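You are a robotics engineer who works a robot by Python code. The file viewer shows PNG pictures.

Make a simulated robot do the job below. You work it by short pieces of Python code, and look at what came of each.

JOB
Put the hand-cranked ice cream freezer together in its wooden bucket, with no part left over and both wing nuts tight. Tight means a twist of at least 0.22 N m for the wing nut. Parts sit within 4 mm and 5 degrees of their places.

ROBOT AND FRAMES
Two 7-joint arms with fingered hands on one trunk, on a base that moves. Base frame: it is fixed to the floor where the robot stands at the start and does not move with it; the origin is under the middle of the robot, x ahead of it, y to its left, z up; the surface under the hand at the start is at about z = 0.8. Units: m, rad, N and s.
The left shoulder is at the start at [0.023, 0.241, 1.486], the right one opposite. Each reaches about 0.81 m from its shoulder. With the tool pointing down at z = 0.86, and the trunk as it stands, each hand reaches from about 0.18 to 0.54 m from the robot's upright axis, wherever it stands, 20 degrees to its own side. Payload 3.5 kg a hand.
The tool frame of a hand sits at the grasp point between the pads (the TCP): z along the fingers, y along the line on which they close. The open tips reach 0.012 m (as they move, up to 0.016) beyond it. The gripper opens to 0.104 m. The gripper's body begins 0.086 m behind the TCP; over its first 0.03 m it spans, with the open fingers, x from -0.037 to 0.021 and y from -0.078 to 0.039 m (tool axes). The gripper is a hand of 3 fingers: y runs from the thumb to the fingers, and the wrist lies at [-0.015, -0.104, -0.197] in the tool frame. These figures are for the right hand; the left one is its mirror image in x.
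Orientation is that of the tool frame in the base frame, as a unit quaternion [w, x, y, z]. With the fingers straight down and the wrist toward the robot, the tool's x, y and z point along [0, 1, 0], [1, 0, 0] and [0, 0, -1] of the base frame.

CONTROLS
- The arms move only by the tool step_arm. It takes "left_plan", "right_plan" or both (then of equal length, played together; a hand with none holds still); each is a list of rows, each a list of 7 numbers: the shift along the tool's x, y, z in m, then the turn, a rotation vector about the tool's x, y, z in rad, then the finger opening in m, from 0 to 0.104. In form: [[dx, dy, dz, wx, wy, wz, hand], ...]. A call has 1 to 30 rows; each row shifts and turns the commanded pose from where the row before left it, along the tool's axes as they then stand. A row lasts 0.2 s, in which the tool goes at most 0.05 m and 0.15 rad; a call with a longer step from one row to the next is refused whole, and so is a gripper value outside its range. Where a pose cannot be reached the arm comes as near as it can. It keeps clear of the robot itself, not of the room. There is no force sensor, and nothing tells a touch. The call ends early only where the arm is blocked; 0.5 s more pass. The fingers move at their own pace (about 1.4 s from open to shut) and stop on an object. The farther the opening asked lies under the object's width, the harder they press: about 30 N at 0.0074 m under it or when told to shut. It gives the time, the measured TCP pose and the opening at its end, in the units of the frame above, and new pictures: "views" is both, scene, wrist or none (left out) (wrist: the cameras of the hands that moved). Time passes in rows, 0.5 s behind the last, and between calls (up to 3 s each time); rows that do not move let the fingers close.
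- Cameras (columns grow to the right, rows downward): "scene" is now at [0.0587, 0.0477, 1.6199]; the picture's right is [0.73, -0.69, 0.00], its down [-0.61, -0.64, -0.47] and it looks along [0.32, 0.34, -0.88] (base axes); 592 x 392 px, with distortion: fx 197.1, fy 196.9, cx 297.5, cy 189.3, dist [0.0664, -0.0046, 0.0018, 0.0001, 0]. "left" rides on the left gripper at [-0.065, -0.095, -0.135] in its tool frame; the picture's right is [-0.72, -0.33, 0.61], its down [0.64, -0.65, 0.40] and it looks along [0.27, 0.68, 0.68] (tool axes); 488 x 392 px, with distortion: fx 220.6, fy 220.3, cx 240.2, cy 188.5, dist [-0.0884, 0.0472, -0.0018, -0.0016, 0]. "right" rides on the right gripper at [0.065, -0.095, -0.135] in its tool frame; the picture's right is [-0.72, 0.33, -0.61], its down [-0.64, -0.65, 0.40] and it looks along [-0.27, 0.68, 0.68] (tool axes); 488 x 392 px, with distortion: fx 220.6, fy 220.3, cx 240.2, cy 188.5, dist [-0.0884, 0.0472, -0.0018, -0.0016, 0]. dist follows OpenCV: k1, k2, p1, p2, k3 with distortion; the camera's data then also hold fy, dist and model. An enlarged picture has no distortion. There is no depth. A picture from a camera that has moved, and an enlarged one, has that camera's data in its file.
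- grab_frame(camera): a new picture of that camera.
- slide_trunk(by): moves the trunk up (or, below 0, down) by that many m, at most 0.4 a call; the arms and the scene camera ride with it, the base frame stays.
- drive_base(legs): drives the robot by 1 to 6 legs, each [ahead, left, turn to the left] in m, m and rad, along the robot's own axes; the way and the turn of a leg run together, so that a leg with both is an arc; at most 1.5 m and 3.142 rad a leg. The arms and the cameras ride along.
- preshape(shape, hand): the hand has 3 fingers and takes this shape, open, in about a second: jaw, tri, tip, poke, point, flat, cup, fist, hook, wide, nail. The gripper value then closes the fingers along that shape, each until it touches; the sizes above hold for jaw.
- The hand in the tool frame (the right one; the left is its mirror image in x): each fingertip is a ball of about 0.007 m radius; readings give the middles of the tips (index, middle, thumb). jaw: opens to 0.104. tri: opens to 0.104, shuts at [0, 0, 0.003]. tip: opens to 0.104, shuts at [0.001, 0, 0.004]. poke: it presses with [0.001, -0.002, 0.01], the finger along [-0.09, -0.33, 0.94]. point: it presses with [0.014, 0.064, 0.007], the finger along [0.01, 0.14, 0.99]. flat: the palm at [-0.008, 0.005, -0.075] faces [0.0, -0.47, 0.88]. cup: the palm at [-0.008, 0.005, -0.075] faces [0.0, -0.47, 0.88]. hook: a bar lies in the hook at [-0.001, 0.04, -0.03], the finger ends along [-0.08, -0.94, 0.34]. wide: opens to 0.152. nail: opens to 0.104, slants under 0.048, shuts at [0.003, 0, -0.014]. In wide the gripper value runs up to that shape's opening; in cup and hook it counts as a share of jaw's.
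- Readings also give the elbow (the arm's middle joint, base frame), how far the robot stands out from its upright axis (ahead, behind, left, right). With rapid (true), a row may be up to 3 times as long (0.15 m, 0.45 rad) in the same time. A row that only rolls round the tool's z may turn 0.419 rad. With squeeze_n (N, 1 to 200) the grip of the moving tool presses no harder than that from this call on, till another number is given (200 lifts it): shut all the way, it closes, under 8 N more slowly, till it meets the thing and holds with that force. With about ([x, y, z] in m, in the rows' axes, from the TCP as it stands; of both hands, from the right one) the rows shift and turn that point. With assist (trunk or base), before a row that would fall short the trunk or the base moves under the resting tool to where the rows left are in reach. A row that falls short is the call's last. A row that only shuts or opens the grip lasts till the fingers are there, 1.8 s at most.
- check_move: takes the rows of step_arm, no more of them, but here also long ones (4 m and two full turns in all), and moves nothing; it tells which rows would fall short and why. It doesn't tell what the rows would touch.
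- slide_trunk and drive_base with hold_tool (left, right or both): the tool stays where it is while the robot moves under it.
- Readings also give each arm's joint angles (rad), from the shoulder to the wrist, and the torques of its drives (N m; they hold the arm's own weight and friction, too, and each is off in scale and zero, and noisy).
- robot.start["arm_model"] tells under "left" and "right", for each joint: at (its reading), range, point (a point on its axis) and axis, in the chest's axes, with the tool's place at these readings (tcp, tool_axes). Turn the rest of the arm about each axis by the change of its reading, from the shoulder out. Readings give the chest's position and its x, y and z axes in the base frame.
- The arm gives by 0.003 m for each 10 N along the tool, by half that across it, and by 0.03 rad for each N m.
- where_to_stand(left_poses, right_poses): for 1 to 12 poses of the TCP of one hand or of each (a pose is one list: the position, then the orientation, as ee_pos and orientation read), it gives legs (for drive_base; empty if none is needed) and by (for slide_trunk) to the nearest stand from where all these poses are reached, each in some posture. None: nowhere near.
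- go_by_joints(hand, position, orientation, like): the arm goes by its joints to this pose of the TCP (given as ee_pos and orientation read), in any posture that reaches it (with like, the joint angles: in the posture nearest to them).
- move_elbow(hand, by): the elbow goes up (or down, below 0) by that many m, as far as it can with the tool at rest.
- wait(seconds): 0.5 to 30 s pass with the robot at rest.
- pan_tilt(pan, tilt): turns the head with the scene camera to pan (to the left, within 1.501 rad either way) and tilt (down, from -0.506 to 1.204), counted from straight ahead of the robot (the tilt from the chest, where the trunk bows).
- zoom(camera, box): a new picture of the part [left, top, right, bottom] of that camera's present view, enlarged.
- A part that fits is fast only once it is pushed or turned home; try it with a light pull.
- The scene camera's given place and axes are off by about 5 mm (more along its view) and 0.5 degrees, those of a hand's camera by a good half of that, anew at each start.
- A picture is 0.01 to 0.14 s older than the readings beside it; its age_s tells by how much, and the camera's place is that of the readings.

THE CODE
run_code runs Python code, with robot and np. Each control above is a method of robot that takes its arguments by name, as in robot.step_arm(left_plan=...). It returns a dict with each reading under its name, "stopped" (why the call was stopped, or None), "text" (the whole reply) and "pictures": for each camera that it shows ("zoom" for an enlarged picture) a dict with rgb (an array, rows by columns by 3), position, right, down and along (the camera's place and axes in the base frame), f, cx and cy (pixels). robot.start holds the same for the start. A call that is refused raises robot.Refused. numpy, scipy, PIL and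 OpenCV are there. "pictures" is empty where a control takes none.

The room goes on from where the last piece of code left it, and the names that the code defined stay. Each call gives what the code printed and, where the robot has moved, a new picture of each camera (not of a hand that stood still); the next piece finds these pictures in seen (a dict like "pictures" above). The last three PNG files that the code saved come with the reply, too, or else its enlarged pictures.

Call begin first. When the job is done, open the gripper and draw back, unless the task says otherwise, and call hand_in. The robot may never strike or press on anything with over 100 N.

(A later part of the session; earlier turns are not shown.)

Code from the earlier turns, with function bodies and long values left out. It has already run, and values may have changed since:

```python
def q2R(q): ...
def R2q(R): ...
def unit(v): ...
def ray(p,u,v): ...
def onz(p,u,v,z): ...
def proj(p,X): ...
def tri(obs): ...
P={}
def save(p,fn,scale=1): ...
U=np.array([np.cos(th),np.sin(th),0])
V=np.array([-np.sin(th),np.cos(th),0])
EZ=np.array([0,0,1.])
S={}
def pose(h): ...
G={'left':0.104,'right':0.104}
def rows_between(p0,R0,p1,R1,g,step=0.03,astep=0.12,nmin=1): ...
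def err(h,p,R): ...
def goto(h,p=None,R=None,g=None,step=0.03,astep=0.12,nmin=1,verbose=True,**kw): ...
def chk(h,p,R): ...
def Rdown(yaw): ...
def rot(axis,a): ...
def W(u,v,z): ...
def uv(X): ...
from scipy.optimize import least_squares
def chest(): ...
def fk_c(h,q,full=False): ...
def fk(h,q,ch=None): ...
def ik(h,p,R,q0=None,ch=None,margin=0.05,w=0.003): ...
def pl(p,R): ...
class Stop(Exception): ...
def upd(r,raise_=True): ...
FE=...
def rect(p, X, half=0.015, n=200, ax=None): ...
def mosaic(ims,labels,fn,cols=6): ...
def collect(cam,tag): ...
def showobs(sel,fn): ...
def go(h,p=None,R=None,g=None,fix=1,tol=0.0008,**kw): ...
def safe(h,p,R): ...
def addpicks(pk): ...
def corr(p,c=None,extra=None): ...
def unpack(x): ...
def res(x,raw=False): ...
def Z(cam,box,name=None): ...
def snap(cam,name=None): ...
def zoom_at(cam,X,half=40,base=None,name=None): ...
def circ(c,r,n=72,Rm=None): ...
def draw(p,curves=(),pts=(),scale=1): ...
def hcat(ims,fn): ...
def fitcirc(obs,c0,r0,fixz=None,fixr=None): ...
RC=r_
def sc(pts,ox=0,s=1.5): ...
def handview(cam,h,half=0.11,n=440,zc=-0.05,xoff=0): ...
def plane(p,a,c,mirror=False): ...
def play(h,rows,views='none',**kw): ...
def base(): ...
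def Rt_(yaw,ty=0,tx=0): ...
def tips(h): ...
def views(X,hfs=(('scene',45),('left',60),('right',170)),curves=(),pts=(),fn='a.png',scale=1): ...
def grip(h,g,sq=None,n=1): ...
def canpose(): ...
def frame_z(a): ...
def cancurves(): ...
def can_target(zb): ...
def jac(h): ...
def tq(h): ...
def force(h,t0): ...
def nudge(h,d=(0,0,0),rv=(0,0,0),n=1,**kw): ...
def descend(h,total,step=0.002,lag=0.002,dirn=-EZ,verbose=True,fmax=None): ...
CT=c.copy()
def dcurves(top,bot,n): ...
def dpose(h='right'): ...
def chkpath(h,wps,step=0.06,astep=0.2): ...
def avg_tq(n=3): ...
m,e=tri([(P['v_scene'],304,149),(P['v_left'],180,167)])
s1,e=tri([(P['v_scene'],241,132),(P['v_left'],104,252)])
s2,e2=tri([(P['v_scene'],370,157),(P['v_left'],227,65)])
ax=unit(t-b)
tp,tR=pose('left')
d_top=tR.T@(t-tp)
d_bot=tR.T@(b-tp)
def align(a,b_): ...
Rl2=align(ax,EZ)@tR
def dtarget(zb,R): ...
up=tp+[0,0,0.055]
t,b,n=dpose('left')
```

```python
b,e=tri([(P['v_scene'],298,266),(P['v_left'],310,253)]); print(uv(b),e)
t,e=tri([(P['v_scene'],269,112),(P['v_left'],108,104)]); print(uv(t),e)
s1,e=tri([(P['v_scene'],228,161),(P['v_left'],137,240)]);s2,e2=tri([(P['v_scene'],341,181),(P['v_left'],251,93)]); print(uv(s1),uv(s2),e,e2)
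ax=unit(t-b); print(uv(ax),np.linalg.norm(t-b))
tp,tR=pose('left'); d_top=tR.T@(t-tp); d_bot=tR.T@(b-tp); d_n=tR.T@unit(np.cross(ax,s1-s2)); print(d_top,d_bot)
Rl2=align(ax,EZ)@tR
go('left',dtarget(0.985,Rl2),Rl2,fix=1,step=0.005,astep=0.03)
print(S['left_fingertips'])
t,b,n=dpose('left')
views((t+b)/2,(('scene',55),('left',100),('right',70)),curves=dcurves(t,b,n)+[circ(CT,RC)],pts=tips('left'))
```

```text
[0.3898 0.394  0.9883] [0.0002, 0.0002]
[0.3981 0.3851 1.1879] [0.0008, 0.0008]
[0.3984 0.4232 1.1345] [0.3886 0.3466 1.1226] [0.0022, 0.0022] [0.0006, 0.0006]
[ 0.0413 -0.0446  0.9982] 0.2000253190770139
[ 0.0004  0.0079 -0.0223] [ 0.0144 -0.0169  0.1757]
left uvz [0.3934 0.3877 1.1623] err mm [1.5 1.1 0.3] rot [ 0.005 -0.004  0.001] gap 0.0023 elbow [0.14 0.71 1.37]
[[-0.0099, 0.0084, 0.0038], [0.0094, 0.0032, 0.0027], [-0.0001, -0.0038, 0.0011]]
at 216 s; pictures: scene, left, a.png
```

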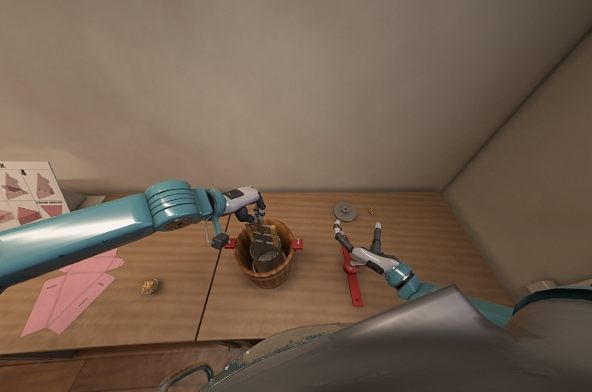

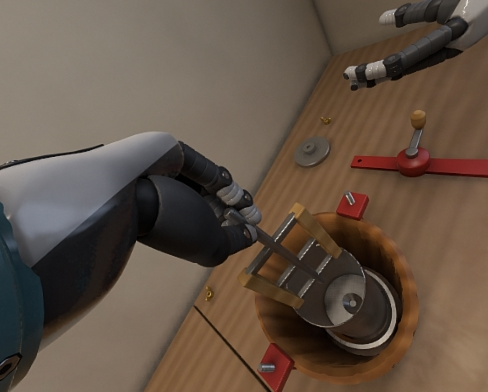

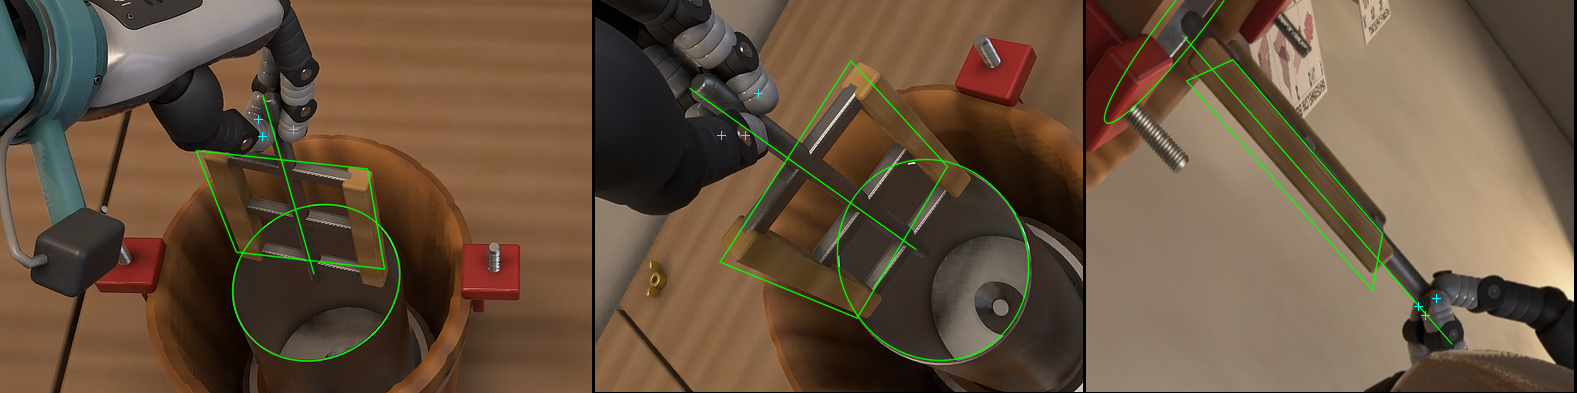

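```python
b,e=tri([(P['v_scene'],316,278),(P['v_left'],328,250),(P['v_right'],102,14)]); print(uv(b),e)
t,e=tri([(P['v_scene'],261,96),(P['v_left'],104,82),(P['v_right'],375,345)]); print(uv(t),e)
ax=unit(t-b); print(uv(ax),np.linalg.norm(t-b))
tp,tR=pose('left'); d_top=tR.T@(t-tp); d_bot=tR.T@(b-tp); print(d_top,d_bot)
Rl2=align(ax,EZ)@tR
go('left',dtarget(0.975,Rl2),Rl2,fix=1,step=0.005,astep=0.03)
descend('left',0.03,0.005,0.004,fmax=2.5)
t,b,n=dpose('left')
views((t+b)/2,(('scene',55),('left',100),('right',70)),curves=dcurves(t,b,n)+[circ(CT,RC)],pts=tips('left'))
```

```text
[0.395  0.3859 0.9835] [0.0023, 0.0016, 0.0039]
[0.3945 0.3848 1.1882] [0.0017, 0.0018, 0.0004]
[-0.0024 -0.0054  1.    ] 0.2047685393523015
[-0.0034  0.0057 -0.0252] [ 0.011  -0.0203  0.1774]
left uvz [0.3968 0.3873 1.1538] err mm [ 0.7 -0.8 -0. ] rot [-0.001 -0.001 -0.002] gap 0.0023 elbow [0.14 0.71 1.36]
cmd 5.0 lag -0.7 [0.3957 0.3862 1.1481] rot [-0.001  0.002 -0.   ] F [-0.1  0.5  0. ] gap 0.0023
cmd 10.0 lag -0.7 [0.3959 0.3875 1.1431] rot [0. 0. 0.] F [-0.   0.6 -0.2] gap 0.0023
cmd 15.0 lag -0.2 [0.3963 0.3881 1.1386] rot [0. 0. 0.] F [0.  0.5 0.1] gap 0.0023
cmd 20.0 lag 1.2 [0.3969 0.3873 1.135 ] rot [-0.001  0.002 -0.   ] F [-0.2  0.6 -0.1] gap 0.0023
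cmd 25.0 lag 0.2 [0.3967 0.3889 1.129 ] rot [-0.001  0.002  0.001] F [ 0.9  0.4 -0.7] gap 0.0023
cmd 30.0 lag 0.4 [0.397  0.3882 1.1242] rot [-0.     0.     0.002] F [ 0.3  0.5 -0.6] gap 0.0023
at 221 s; pictures: scene, left, a.png
```

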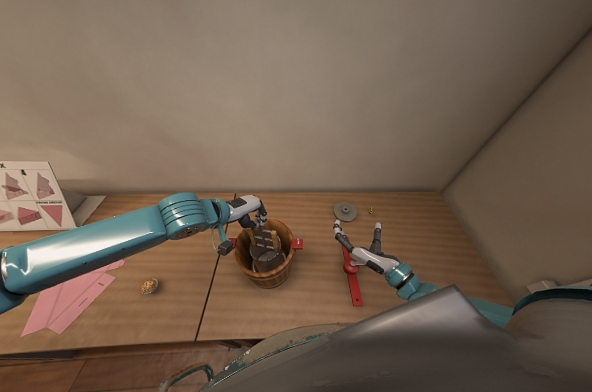

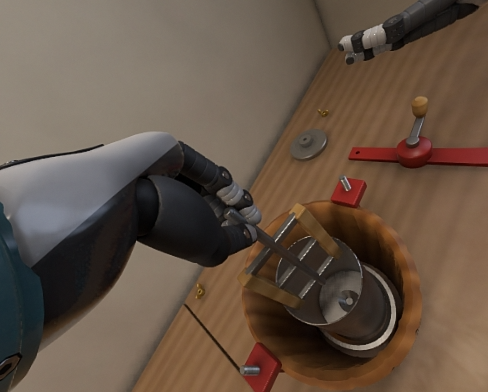

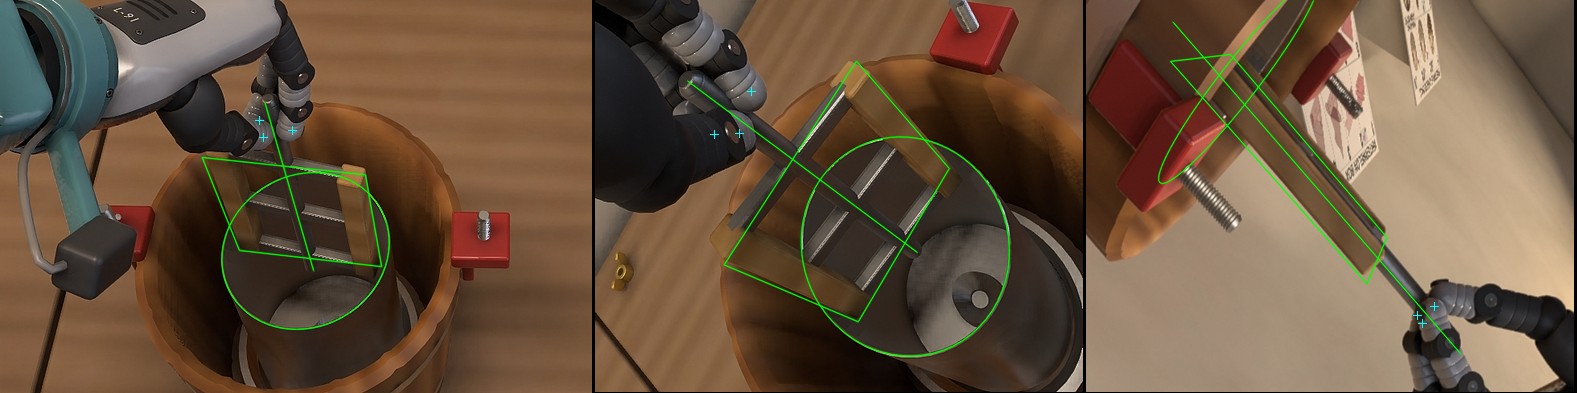

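```python
descend('left',0.10,0.0125,0.004,fmax=2.5)
t,b,n=dpose('left'); print(uv(b))
views(b,(('scene',49),('left',40)),curves=[circ(CT,RC),circ([CT[0],CT[1],0.822],0.006)],pts=[b],scale=1.5)
```

```text
cmd 12.5 lag -1.2 [0.3963 0.388  1.1105] rot [-0.001  0.001 -0.002] F [ 1.8 -1.2 -1.6] gap 0.0023
cmd 25.0 lag -0.7 [0.3974 0.3882 1.0985] rot [-0.    -0.003 -0.001] F [0.1 0.2 0.6] gap 0.0023
cmd 37.5 lag -1.5 [0.3976 0.3877 1.0852] rot [0. 0. 0.] F [0.7 0.4 0.5] gap 0.0023
cmd 50.0 lag -1.6 [0.3964 0.3873 1.0726] rot [-0.001  0.001 -0.002] F [ 1.1 -0.2 -0.5] gap 0.0023
cmd 62.5 lag -1.1 [0.3967 0.3865 1.0606] rot [ 0.    -0.    -0.002] F [0.6 0.2 0.2] gap 0.0023
cmd 75.0 lag -2.4 [0.3971 0.3864 1.0468] rot [ 0.    -0.    -0.002] F [ 1.2  0.  -0.2] gap 0.0023
cmd 87.5 lag -0.6 [0.3965 0.3889 1.0361] rot [-0.001  0.001 -0.002] F [ 2.6 -1.1 -1.9] gap 0.0023
cmd 100.0 lag -1.3 [0.397  0.387  1.0229] rot [ 0.    -0.    -0.002] F [1.1 0.3 0.2] gap 0.0023
[0.3984 0.3841 0.8441]
at 226 s; pictures: scene, left, a.png
```

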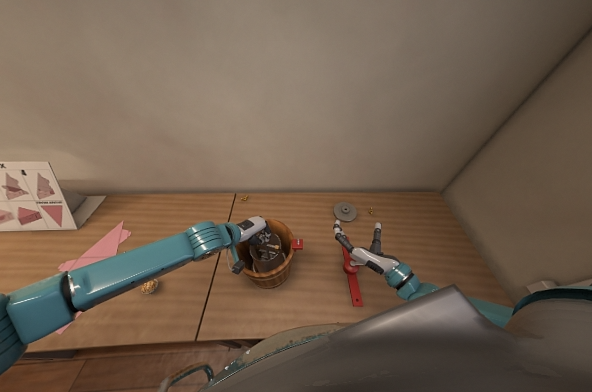

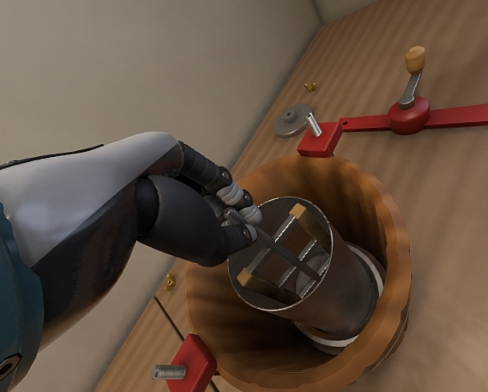

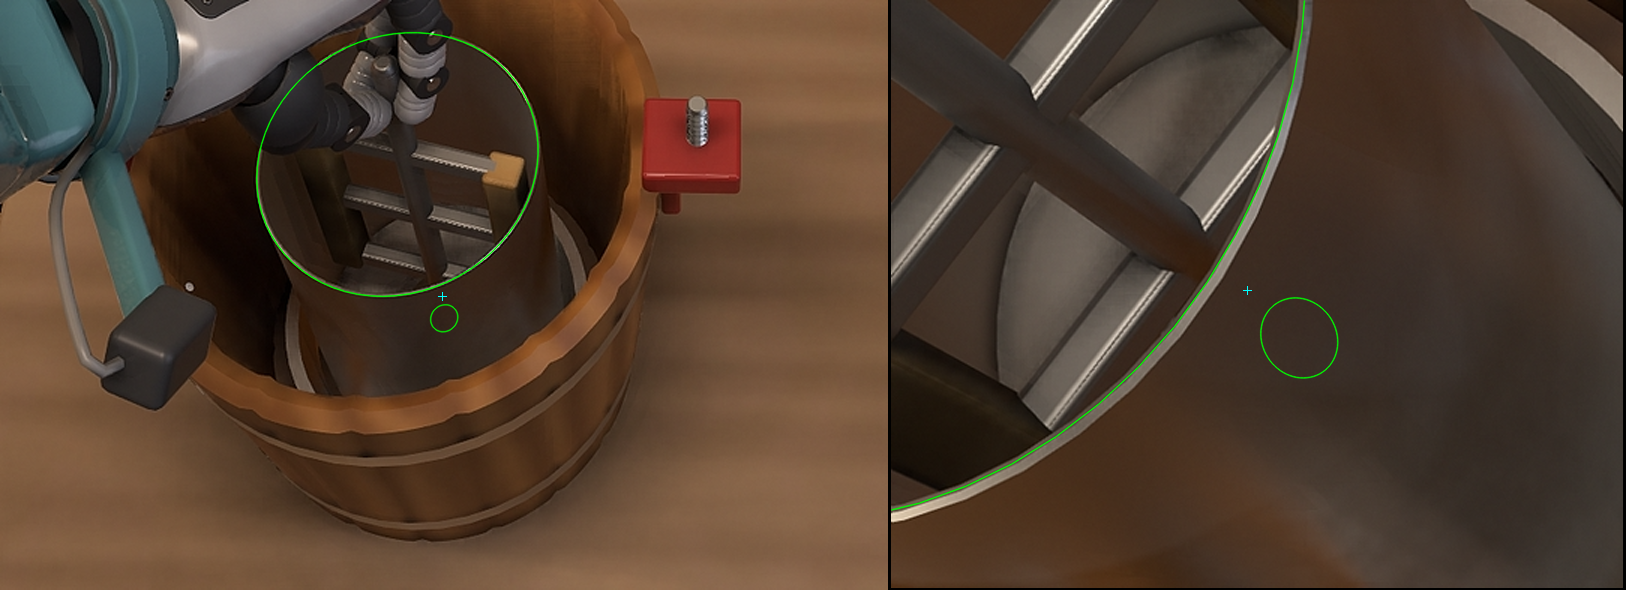

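```python
descend('left',0.032,0.002,0.003,fmax=4.5)
t,b,n=dpose('left'); print(uv(b),uv(t),S['left_fingertips'])
views(t-[0,0,0.03],(('scene',49),('left',80),('right',60)),curves=dcurves(t,b,n)+[circ(CT,RC)],pts=[t])
```

```text
cmd 2.0 lag 1.0 [0.3963 0.3872 1.0219] rot [0. 0. 0.] F [-0.4  0.4  0.8] gap 0.0023
cmd 4.0 lag 1.3 [0.398  0.3878 1.0202] rot [0. 0. 0.] F [ 1.  -0.4 -0.5] gap 0.0023
cmd 6.0 lag 0.9 [0.3985 0.3876 1.0178] rot [0. 0. 0.] F [-0.1  0.1  0.2] gap 0.0023
cmd 8.0 lag -0.9 [0.3972 0.3869 1.014 ] rot [0. 0. 0.] F [-0.   0.3  0.6] gap 0.0023
cmd 10.0 lag 0.7 [0.3975 0.3882 1.0136] rot [-0.001  0.002 -0.   ] F [-0.2  0.4  0.6] gap 0.0023
cmd 12.0 lag 1.8 [0.3974 0.3874 1.0127] rot [0. 0. 0.] F [-0.6  0.7  1.2] gap 0.0023
cmd 14.0 lag 1.5 [0.3964 0.3872 1.0104] rot [-0.001  0.002  0.001] F [-0.6  0.9  1.6] gap 0.0023
cmd 16.0 lag -0.1 [0.3962 0.3872 1.0068] rot [-0.001  0.002 -0.   ] F [-0.1  0.5  0.7] gap 0.0023
cmd 18.0 lag 1.7 [0.3959 0.3877 1.0066] rot [-0.     0.     0.002] F [-0.5  0.4  0.5] gap 0.0023
cmd 20.0 lag 0.4 [0.3975 0.3876 1.0033] rot [-0.001  0.002 -0.   ] F [-0.3  0.4  0.8] gap 0.0023
cmd 22.0 lag 1.8 [0.3969 0.3874 1.0027] rot [-0.001  0.002  0.001] F [-0.6  0.7  1.2] gap 0.0023
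cmd 24.0 lag 0.9 [0.3968 0.387  0.9998] rot [-0.     0.     0.002] F [0.1 0.5 0.8] gap 0.0023
cmd 26.0 lag 1.4 [0.3961 0.3863 0.9983] rot [-0.002 -0.001 -0.   ] F [-0.5  0.6  4.5] gap 0.0024
[0.3975 0.383  0.8195] [0.3972 0.3837 1.0243] [[-0.0099, 0.0084, 0.0038], [0.0085, 0.0034, 0.0016], [0.0003, -0.0025, 0.0009]]
at 233 s; pictures: scene, left, a.png
```

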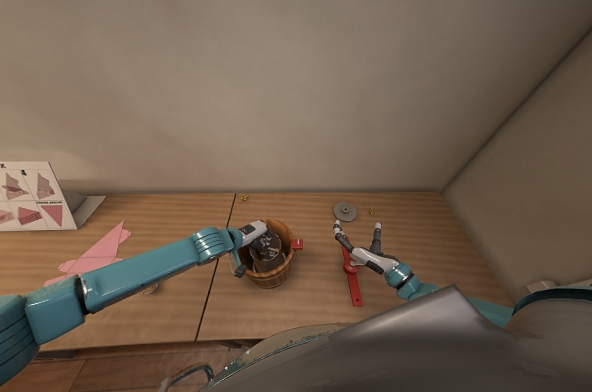

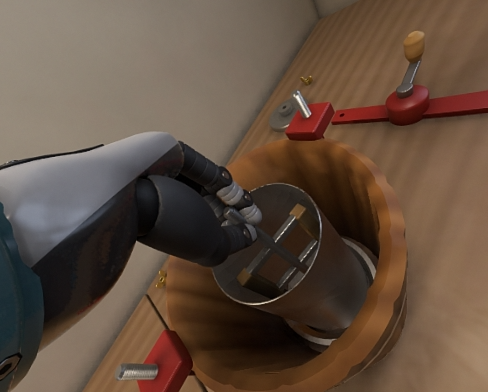

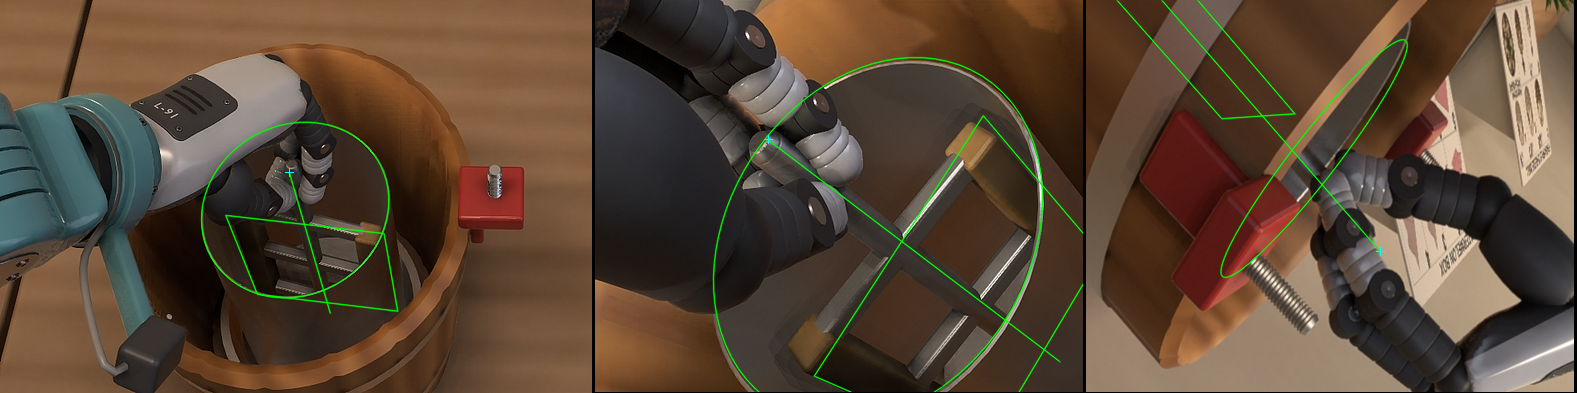

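```python
nudge('left',EZ*0.0008)
grip('left',0.010); grip('left',0.02); grip('left',0.05,sq=200)
nudge('left',EZ*0.08,n=6)
w=W(0.42,0.47,1.15)
if safe('left',w,Rt_(-0.3)): go('left',w,Rt_(-0.3),fix=0)
w=W(0.46,0.08,1.13); c=chkpath('right',[(w,Rt_(1.2))]); print(c)
if c.startswith('every'): go('right',w,Rt_(1.2),fix=0)
views(CT,(('scene',49),('left',70),('right',60)),curves=[circ(CT,RC)],pts=[[CT[0],CT[1],1.024]])
```

```text
left gap 0.01 [[-0.0102, 0.0116, 0.0034], [0.0092, 0.0051, 0.0023], [0.0009, -0.0058, 0.0003]] [0.3959 0.3871 0.9981]
left gap 0.0245 [[-0.0083, 0.0207, 0.0042], [0.0088, 0.0192, 0.0029], [-0.0003, -0.0179, 0.0028]] [0.3964 0.3873 0.9968]
left gap 0.0514 [[-0.0096, 0.0324, 0.0044], [0.0073, 0.0333, 0.0048], [0.0007, -0.0323, 0.0026]] [0.3963 0.3874 0.9991]
left uvz [0.4205 0.4681 1.151 ] err mm [ 0.5 -1.9  1. ] rot [ 0.004 -0.001  0.003] gap 0.0511 elbow [0.13 0.72 1.38]
every row is in reach n=9
right uvz [0.4586 0.0813 1.1303] err mm [-1.4  1.3  0.3] rot [-0.002  0.004 -0.   ] gap 0.104 elbow [ 0.19 -0.11  1.23]
at 244 s; pictures: scene, right, left, a.png
```

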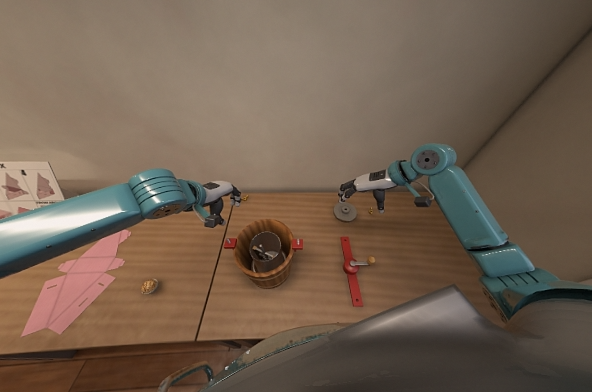

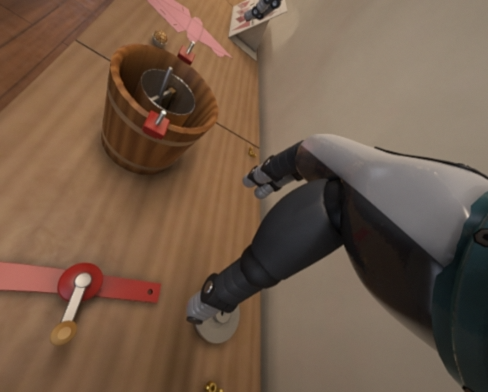

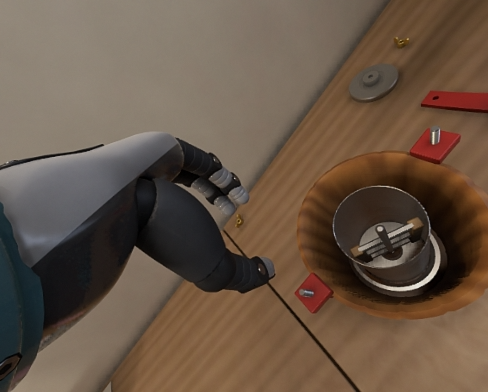

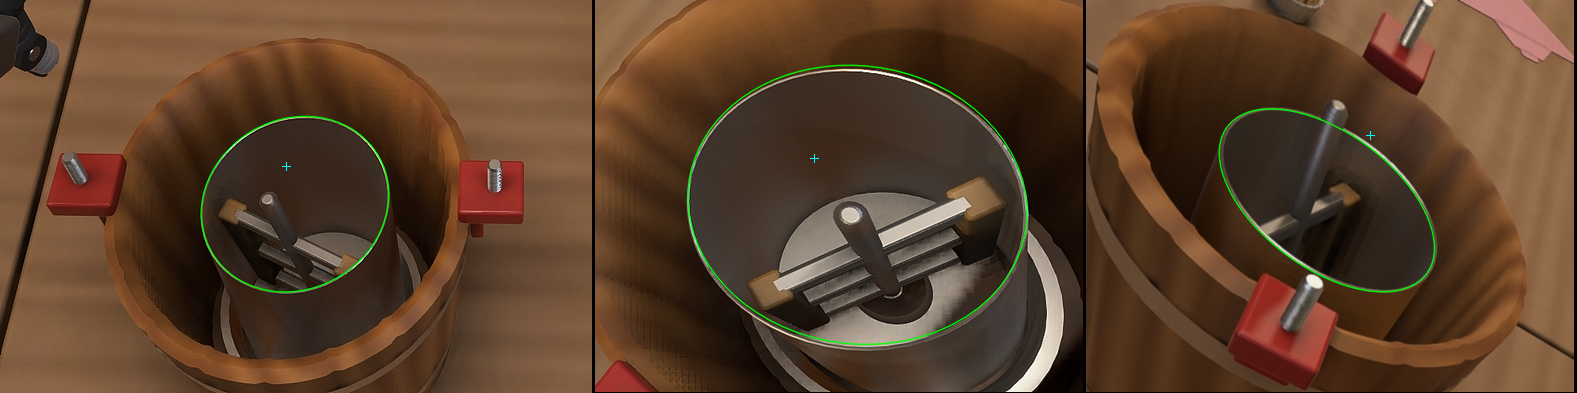

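```python
ST,e=tri([(P['v_scene'],267,199),(P['v_left'],255,215),(P['v_right'],251,106)]); print(uv(ST),e)
go('left',W(0.42,0.60,1.12),Rt_(-0.3),fix=0)
w=W(0.56,0.0,0.98); c=chkpath('right',[(w,Rt_(0.5))]); print(c)
r=upd(robot.slide_trunk(by=-0.15,hold_tool='both')); print(S['chest position'],uv(pose('left')[0]),uv(pose('right')[0]),S['left_joint angles'],S['right_joint angles'])
c=chkpath('right',[(w,Rt_(0.5))]); print(c)
if c.startswith('every'): go('right',w,Rt_(0.5),fix=0)
LID=FE['lid'].copy()
views(LID-[0,0,0.015],(('scene',35),('right',55)),pts=[LID],scale=1.5)
```

```text
[0.3802 0.3946 1.0204] [0.0007, 0.0007, 0.0007]
left uvz [0.4199 0.6003 1.1193] err mm [-0.1  0.3 -0.7] rot [ 0.001 -0.004  0.001] gap 0.0512 elbow [0.08 0.76 1.38]
every row is in reach n=4
[-0.0656, 0.2662, 1.325] [0.42   0.6003 1.1197] [0.4593 0.0815 1.1318] [1.494, 0.923, -1.433, 1.881, 1.274, -1.019, 0.389] [0.363, 0.738, 0.258, 2.135, 1.34, -1.857, -0.365]
every row is in reach n=4
right uvz [ 0.5601 -0.0005  0.9787] err mm [ 0.1 -0.5 -1.3] rot [-0.001 -0.002 -0.001] gap 0.104 elbow [ 0.21 -0.12  1.09]
at 250 s; pictures: scene, right, left, a.png
```

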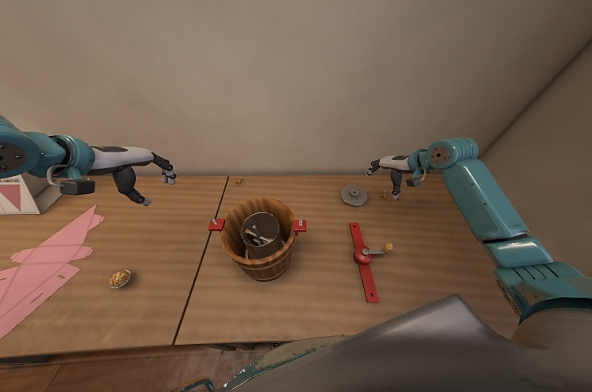

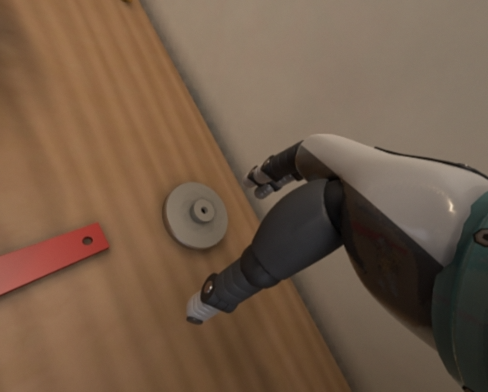

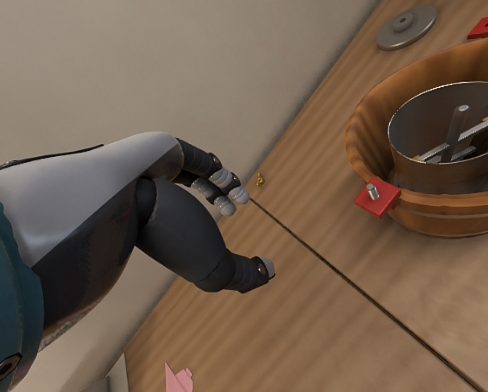

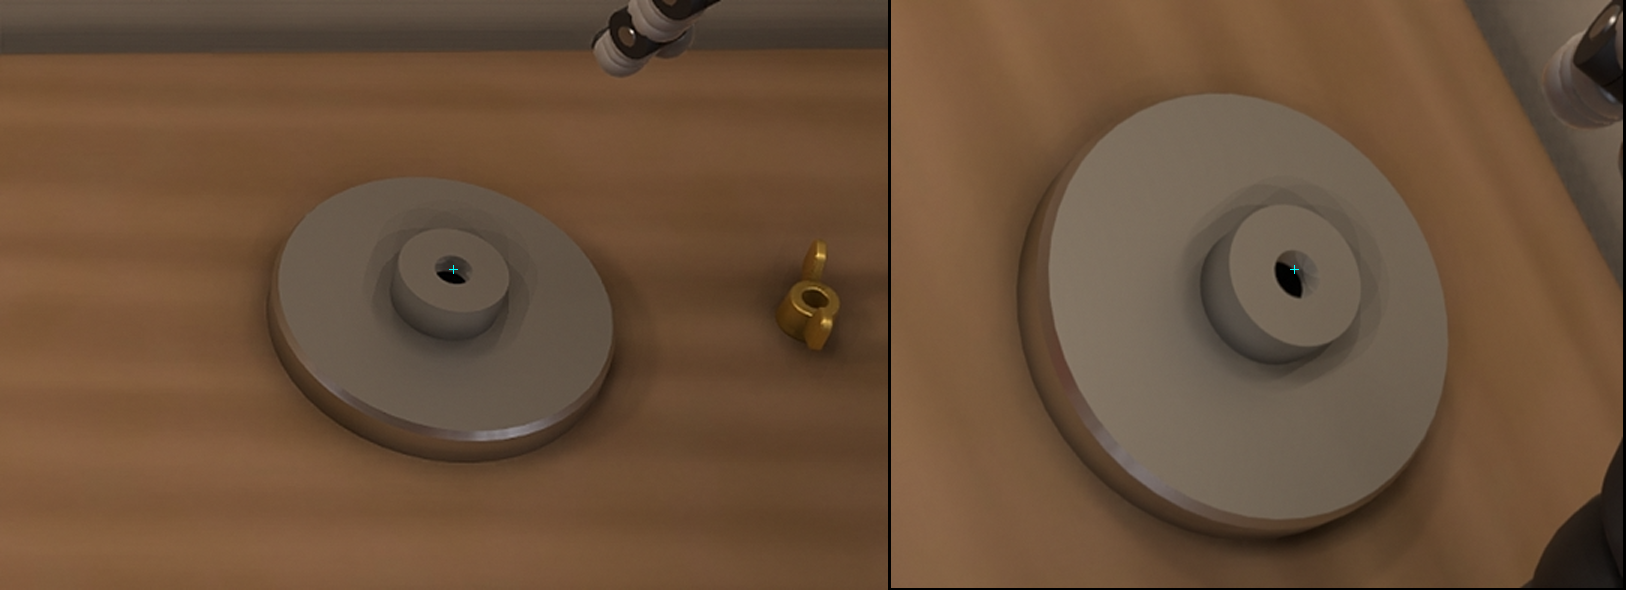

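```python
ps,pr=P['v_scene'],P['v_right']
for name,a,b_,z0,r0 in [('boss top',[(399,264),(445,229),(509,278),(462,311)],[(1230,265),(1283,205),(1360,290),(1312,346)],0.832,0.0175),
  ('boss base',[(391,295),(450,340),(410,328),(490,328)],[(1201,285),(1275,363),(1225,343)],0.818,0.0175),
  ('disc top',[(278,290),(415,177),(613,322),(475,431)],[(1049,270),(1225,94),(1448,330),(1285,518)],0.815,0.053),
  ('bottom',[(268,318),(465,462),(330,410),(570,430)],[(1017,290),(1265,538),(1100,465)],0.8,0.056)]:
    c,r_,e=fitcirc([(ps,sc(a)),(pr,sc(b_,891))],[LID[0],LID[1],z0],r0); print(name,uv(c),r_,e)
```

```text
boss top [0.6576 0.0395 0.8301] 0.01799566119319781 9.168714311434398e-05
boss base [0.6577 0.0395 0.8139] 0.017578642368023104 0.0002514502091541891
disc top [0.6577 0.0395 0.8148] 0.055511872667567644 0.00011111541701374267
bottom [0.6565 0.0397 0.8037] 0.05719025090239937 0.000774604244847729
at 250 s; pictures: none, as the robot has not moved
```

```python
LID=W(0.6572,0.0398,0.830)
upd(robot.preshape(shape='tri',hand='right')); G['right']=0.104
Rl=Rt_(0.4); gp=np.array([LID[0],LID[1],0.8275])-Rl[:,1]*0.0005
c=chkpath('right',[(gp+[0,0,0.05],Rl),(gp,Rl)]); print(c)
if c.startswith('every'):
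    go('right',gp+[0,0,0.05],Rl,g=0.054,fix=0,step=0.02)
    go('right',gp+[0,0,0.02],Rl,fix=2,step=0.01)
def lidcurves(c,a):
    Rm=frame_z(a); return [circ(c,0.018,Rm=Rm),circ(c,0.006,Rm=Rm),circ(c-a*0.0153,0.0555,Rm=Rm)]
views(LID,(('scene',35),('right',70)),curves=lidcurves(LID,EZ),pts=tips('right'),scale=1.2)
```

```text
every row is in reach n=4
right uvz [0.6568 0.0399 0.8783] err mm [0.1 0.3 0.8] rot [ 0.005 -0.003  0.001] gap 0.0529 elbow [ 0.29 -0.04  1.09]
right uvz [0.6561 0.0394 0.8474] err mm [-0.6 -0.2 -0.1] rot [-0.003 -0.003  0.001] gap 0.0529 elbow [ 0.29 -0.03  1.09]
at 255 s; pictures: scene, right, a.png
```

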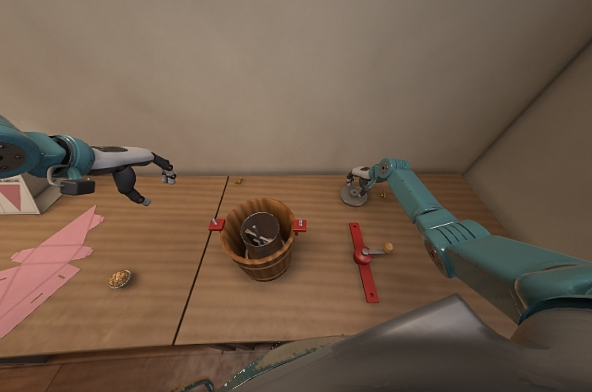

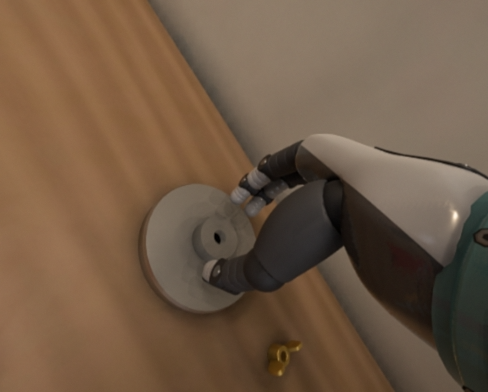

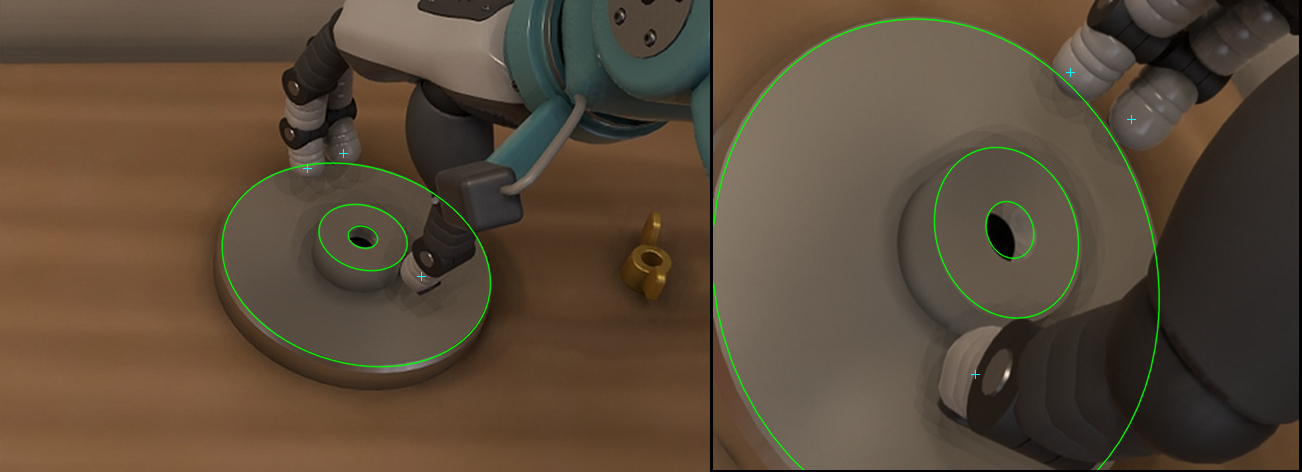

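```python
nudge('right',-EZ*0.014+U*0.0005,n=2)
descend('right',0.012,0.002,0.003,fmax=2.5)
nudge('right',EZ*0.0015)
grip('right',0.025,sq=15)
tp,tR=pose('right'); l_c=tR.T@(LID-tp); l_a=tR.T@EZ; print(l_c)
nudge('right',EZ*0.02,n=4)
def lpose():
    tp,tR=pose('right'); return tp+tR@l_c,tR@l_a
print(S['right_finger_gap'],S['right_fingertips'])
views(lpose()[0],(('scene',35),('right',100)),curves=lidcurves(*lpose()),pts=tips('right'),scale=1.2)
```

```text
cmd 2.0 lag 0.5 [0.6586 0.0388 0.8314] rot [0. 0. 0.] F [-0.6 -0.3  0.3] gap 0.0529
cmd 4.0 lag 0.5 [0.6579 0.0381 0.8294] rot [0. 0. 0.] F [-1.4 -0.3  0.8] gap 0.0529
cmd 6.0 lag 0.3 [0.6576 0.0388 0.8272] rot [0. 0. 0.] F [-0.6 -0.5 -0.2] gap 0.0529
cmd 8.0 lag 2.4 [0.6584 0.038  0.8273] rot [ 0.001  0.002 -0.003] F [-0.8 -0.4  2.6] gap 0.0527
right gap 0.0309 [[0.0076, 0.0241, 0.0041], [-0.0093, 0.0215, 0.0034], [0.0, -0.0196, 0.0019]] [0.6575 0.0388 0.8258]
[ 0.001   0.0001 -0.0042]
0.029 [[0.0085, 0.0232, 0.0046], [-0.0095, 0.0201, 0.0029], [0.0, -0.0196, 0.0019]]
at 261 s; pictures: scene, right, a.png
```

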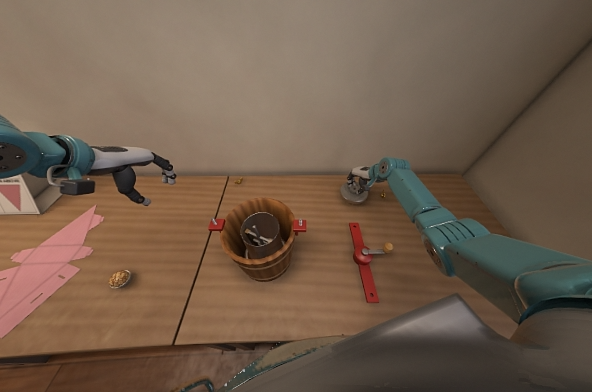

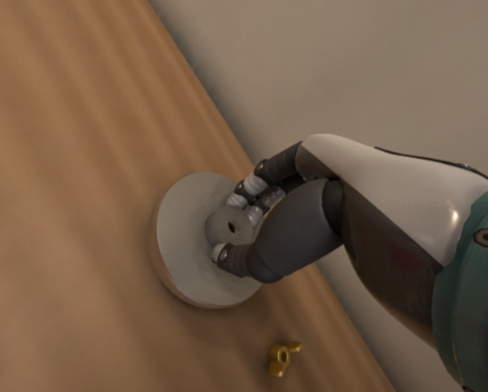

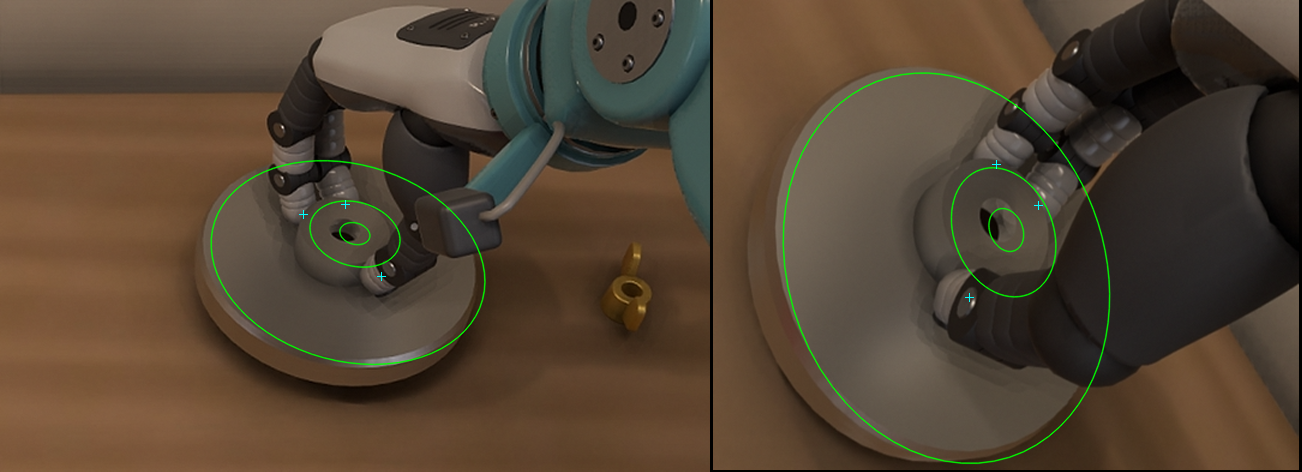

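```python
Rl=Rt_(0.8)
w1=W(0.60,0.06,1.0); w2=W(0.52,0.22,1.09); w3=W(0.385,0.39,1.085)
c=chkpath('right',[(w1,Rt_(0.5)),(w2,Rl),(w3,Rl),(w3-[0,0,0.09],Rl)]); print(c)
if c.startswith('every'):
    go('right',w1,Rt_(0.5),fix=0,step=0.02); print(S['right_fingertips'])
    go('right',w2,Rl,fix=0,step=0.02); print(S['right_fingertips'])
upd(robot.wait(seconds=0.5))
views(lpose()[0],(('scene',45),('left',50),('right',100)),curves=lidcurves(*lpose()),pts=tips('right'),scale=1.0)
```

```text
every row is in reach n=13
right uvz [0.6006 0.0614 1.0004] err mm [0.6 1.4 0.4] rot [-0.002 -0.006 -0.003] gap 0.0289 elbow [ 0.27 -0.08  1.1 ]
[[0.0085, 0.0232, 0.0046], [-0.0095, 0.0201, 0.0029], [0.0005, -0.0212, 0.0027]]
right uvz [0.5177 0.2175 1.0882] err mm [-2.3 -2.5 -1.8] rot [-0.005  0.003  0.002] gap 0.0282 elbow [ 0.31 -0.01  1.1 ]
[[0.0085, 0.0232, 0.0046], [-0.0095, 0.0201, 0.0029], [0.0005, -0.0212, 0.0027]]
at 267 s; pictures: scene, right, a.png
```

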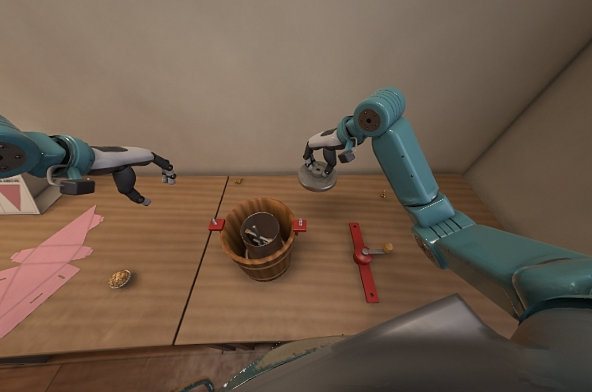

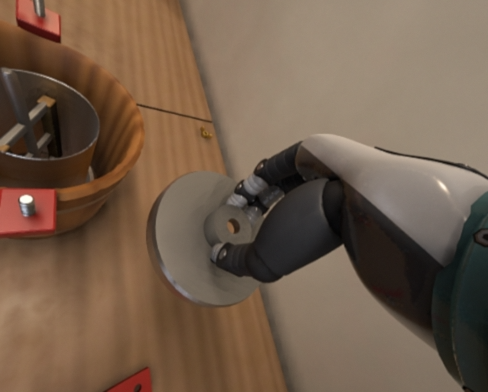

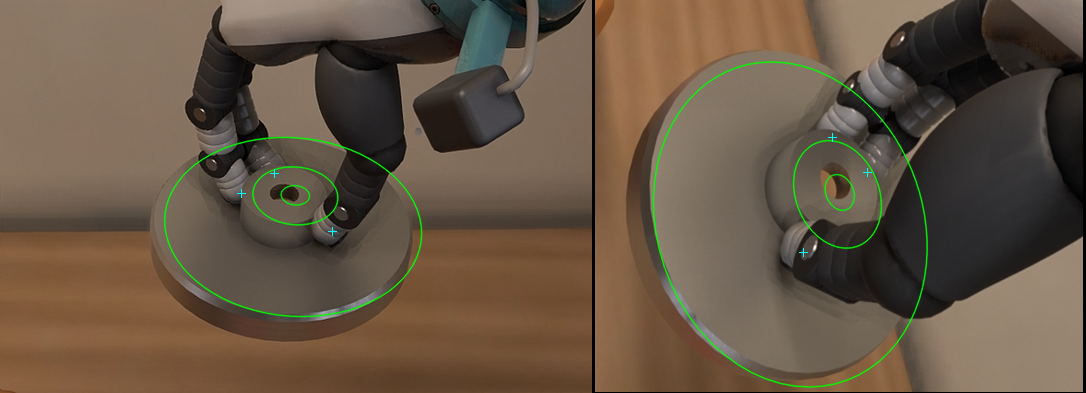

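```python
from scipy.ndimage import map_coordinates, gaussian_filter
def edge_pts(p,pts3,search=6,thr=1.5):
    im=gaussian_filter(np.array(p['rgb'],float),(0.8,0.8,0)); q=proj(p,pts3); tng=np.gradient(q,axis=0); nr=np.stack([tng[:,1],-tng[:,0]],1); nr/=np.linalg.norm(nr,axis=1)[:,None]
    s=np.arange(-search,search+0.01,0.5); out=[]
    H,Wd=im.shape[:2]
    for a,n_ in zip(q,nr):
        xy=a+s[:,None]*n_
        if xy.min()<1 or xy[:,0].max()>Wd-2 or xy[:,1].max()>H-2: continue
        pr=np.stack([map_coordinates(im[...,k],[xy[:,1],xy[:,0]],order=1) for k in range(3)],1)
        g=np.linalg.norm(np.gradient(pr,0.5,axis=0),axis=1)*np.exp(-0.5*(s/search)**2); i=np.argmax(g)
        if g[i]>thr and 0<i<len(s)-1: out.append(xy[i])
    return np.array(out)
def rays(p,px):
    px=np.atleast_2d(px)
    if p.get('dist') is not None and np.any(np.array(p['dist'])!=0): return np.array([ray(p,*x)[1] for x in px])
    d=np.outer((px[:,0]-p['cx'])/p['f'],p['right'])+np.outer((px[:,1]-p['cy'])/p.get('fy',p['f']),p['down'])+np.array(p['along'])
    return d/np.linalg.norm(d,axis=1)[:,None]
def fitpose(data,c0,a0,free_axis=True,wt=0.0):
    # data: (picture, offset along axis, radius, pixels)
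    B=frame_z(a0); D=[(np.array(p['position']),rays(p,np.array(px,float)),h,r) for p,h,r,px in data if len(px)]
    def f(x):
        a=unit(a0+B[:,0]*x[3]+B[:,1]*x[4]) if free_axis else a0; out=[]
        for o,d,h,r in D:
            cc=x[:3]+a*h; t=((cc-o)@a)/(d@a); Xp=o+d*t[:,None]; w=Xp-cc; rr=np.linalg.norm(w,axis=1); near=cc+w/rr[:,None]*r
            tang=np.cross(a,w/rr[:,None]); nn=np.cross(tang,d); nn/=np.linalg.norm(nn,axis=1)[:,None]
            out.append(((near-Xp)*nn).sum(1))
        return np.r_[np.concatenate(out),x[3:]*(wt+1e-6)]
    s=least_squares(f,np.r_[c0,0,0],x_scale=[1e-3]*3+[1e-2]*2,loss='soft_l1',f_scale=0.0003)
    a=unit(a0+B[:,0]*s.x[3]+B[:,1]*s.x[4]) if free_axis else a0
    return s.x[:3],a,np.median(np.abs(s.fun))
ps,pr=P['v_scene'],P['v_right']; o1=595
c,a=lpose()
data=[(ps,0,0.006,[(269.5,191),(284,184),(298.5,195),(285,202)]),(ps,-0.0153,0.0555,[(155,218),(290,318),(411,235),(200,290),(370,297),(180,166)]),
 (pr,0,0.006,[(821-o1,176),(833-o1,162),(849.5-o1,186),(839-o1,198)]),(pr,-0.0153,0.0555,[(648-o1,180),(760-o1,52),(800-o1,371),(690-o1,300),(680-o1,90)])]
c,a,e=fitpose(data,c,a); print(uv(c),uv(a),e)
def autofit(pics,circles,c,a,searches=(5,3),**kw):
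    for s_ in searches:
        data=[(p,h,r,edge_pts(p,circ(c+a*h,r,int(30+r*1500),frame_z(a)),s_)) for p in pics for h,r in circles]
        c,a,e=fitpose(data,c,a,**kw)
    return c,a,e
LC=[(0,0.006),(0,0.018),(-0.0153,0.0555)]
c,a,e=autofit([ps,pr],LC,c,a,(3,2)); print(uv(c),uv(a),e)
tp,tR=pose('right'); l_c=tR.T@(c-tp); l_a=tR.T@a; print(l_c,l_a)
hcat([draw(p,lidcurves(c,a),scale=1.5) for p in(ps,pr)],'a.png')
```

```text
[0.5167 0.2226 1.0934] [-0.0178  0.0038  0.9998] 0.0002629173560750516
[0.5168 0.2227 1.0935] [ 0.0075 -0.0015  1.    ] 0.0002746187332974343
[ 0.0044  0.0029 -0.0052] [-0.0039 -0.0026 -1.    ]
at 267 s; pictures: a.png
```

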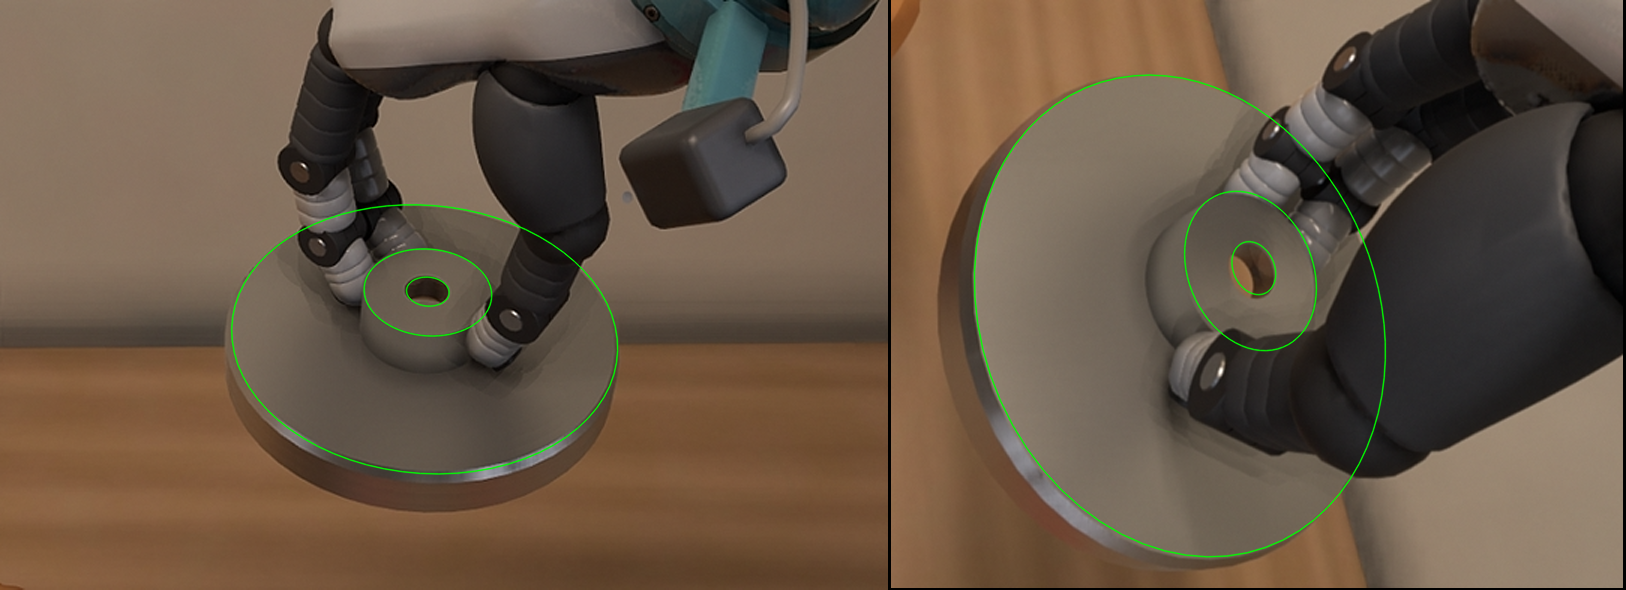

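```python
def ltarget(X,R): return np.array(X)-R@l_c
Rl=Rt_(0.8)
go('right',ltarget([ST[0],ST[1],1.10],Rl),Rl,fix=0,step=0.02)
go('right',ltarget([ST[0],ST[1],1.075],Rl),Rl,fix=1,step=0.01)
w=W(0.34,0.60,1.02); c=chkpath('left',[(w,Rt_(-0.55))]); print(c)
if c.startswith('every'): go('left',w,Rt_(-0.55),fix=0)
upd(robot.wait(seconds=0.5)); print(S['right_joint angles'],uv(S['right_elbow']))
views(ST+[0,0,0.02],(('scene',45),('left',80),('right',100)),curves=lidcurves(*lpose()),pts=[ST],scale=1.0)
```

```text
right uvz [0.3818 0.3915 1.0961] err mm [0.4 2.1 1.3] rot [ 0.007 -0.004  0.002] gap 0.0277 elbow [0.34 0.09 1.12]
right uvz [0.3813 0.39   1.0701] err mm [-0.1  0.6  0.3] rot [-0.001  0.004 -0.   ] gap 0.0278 elbow [0.33 0.07 1.12]
every row is in reach n=3
left uvz [0.3376 0.5982 1.0191] err mm [-2.4 -1.8 -0.9] rot [ 0.001 -0.004 -0.   ] gap 0.0512 elbow [0.02 0.8  1.27]
[0.806, 0.264, -0.949, 2.133, 0.45, -1.745, 0.73] [0.3333 0.0697 1.1201]
at 273 s; pictures: scene, right, left, a.png
```

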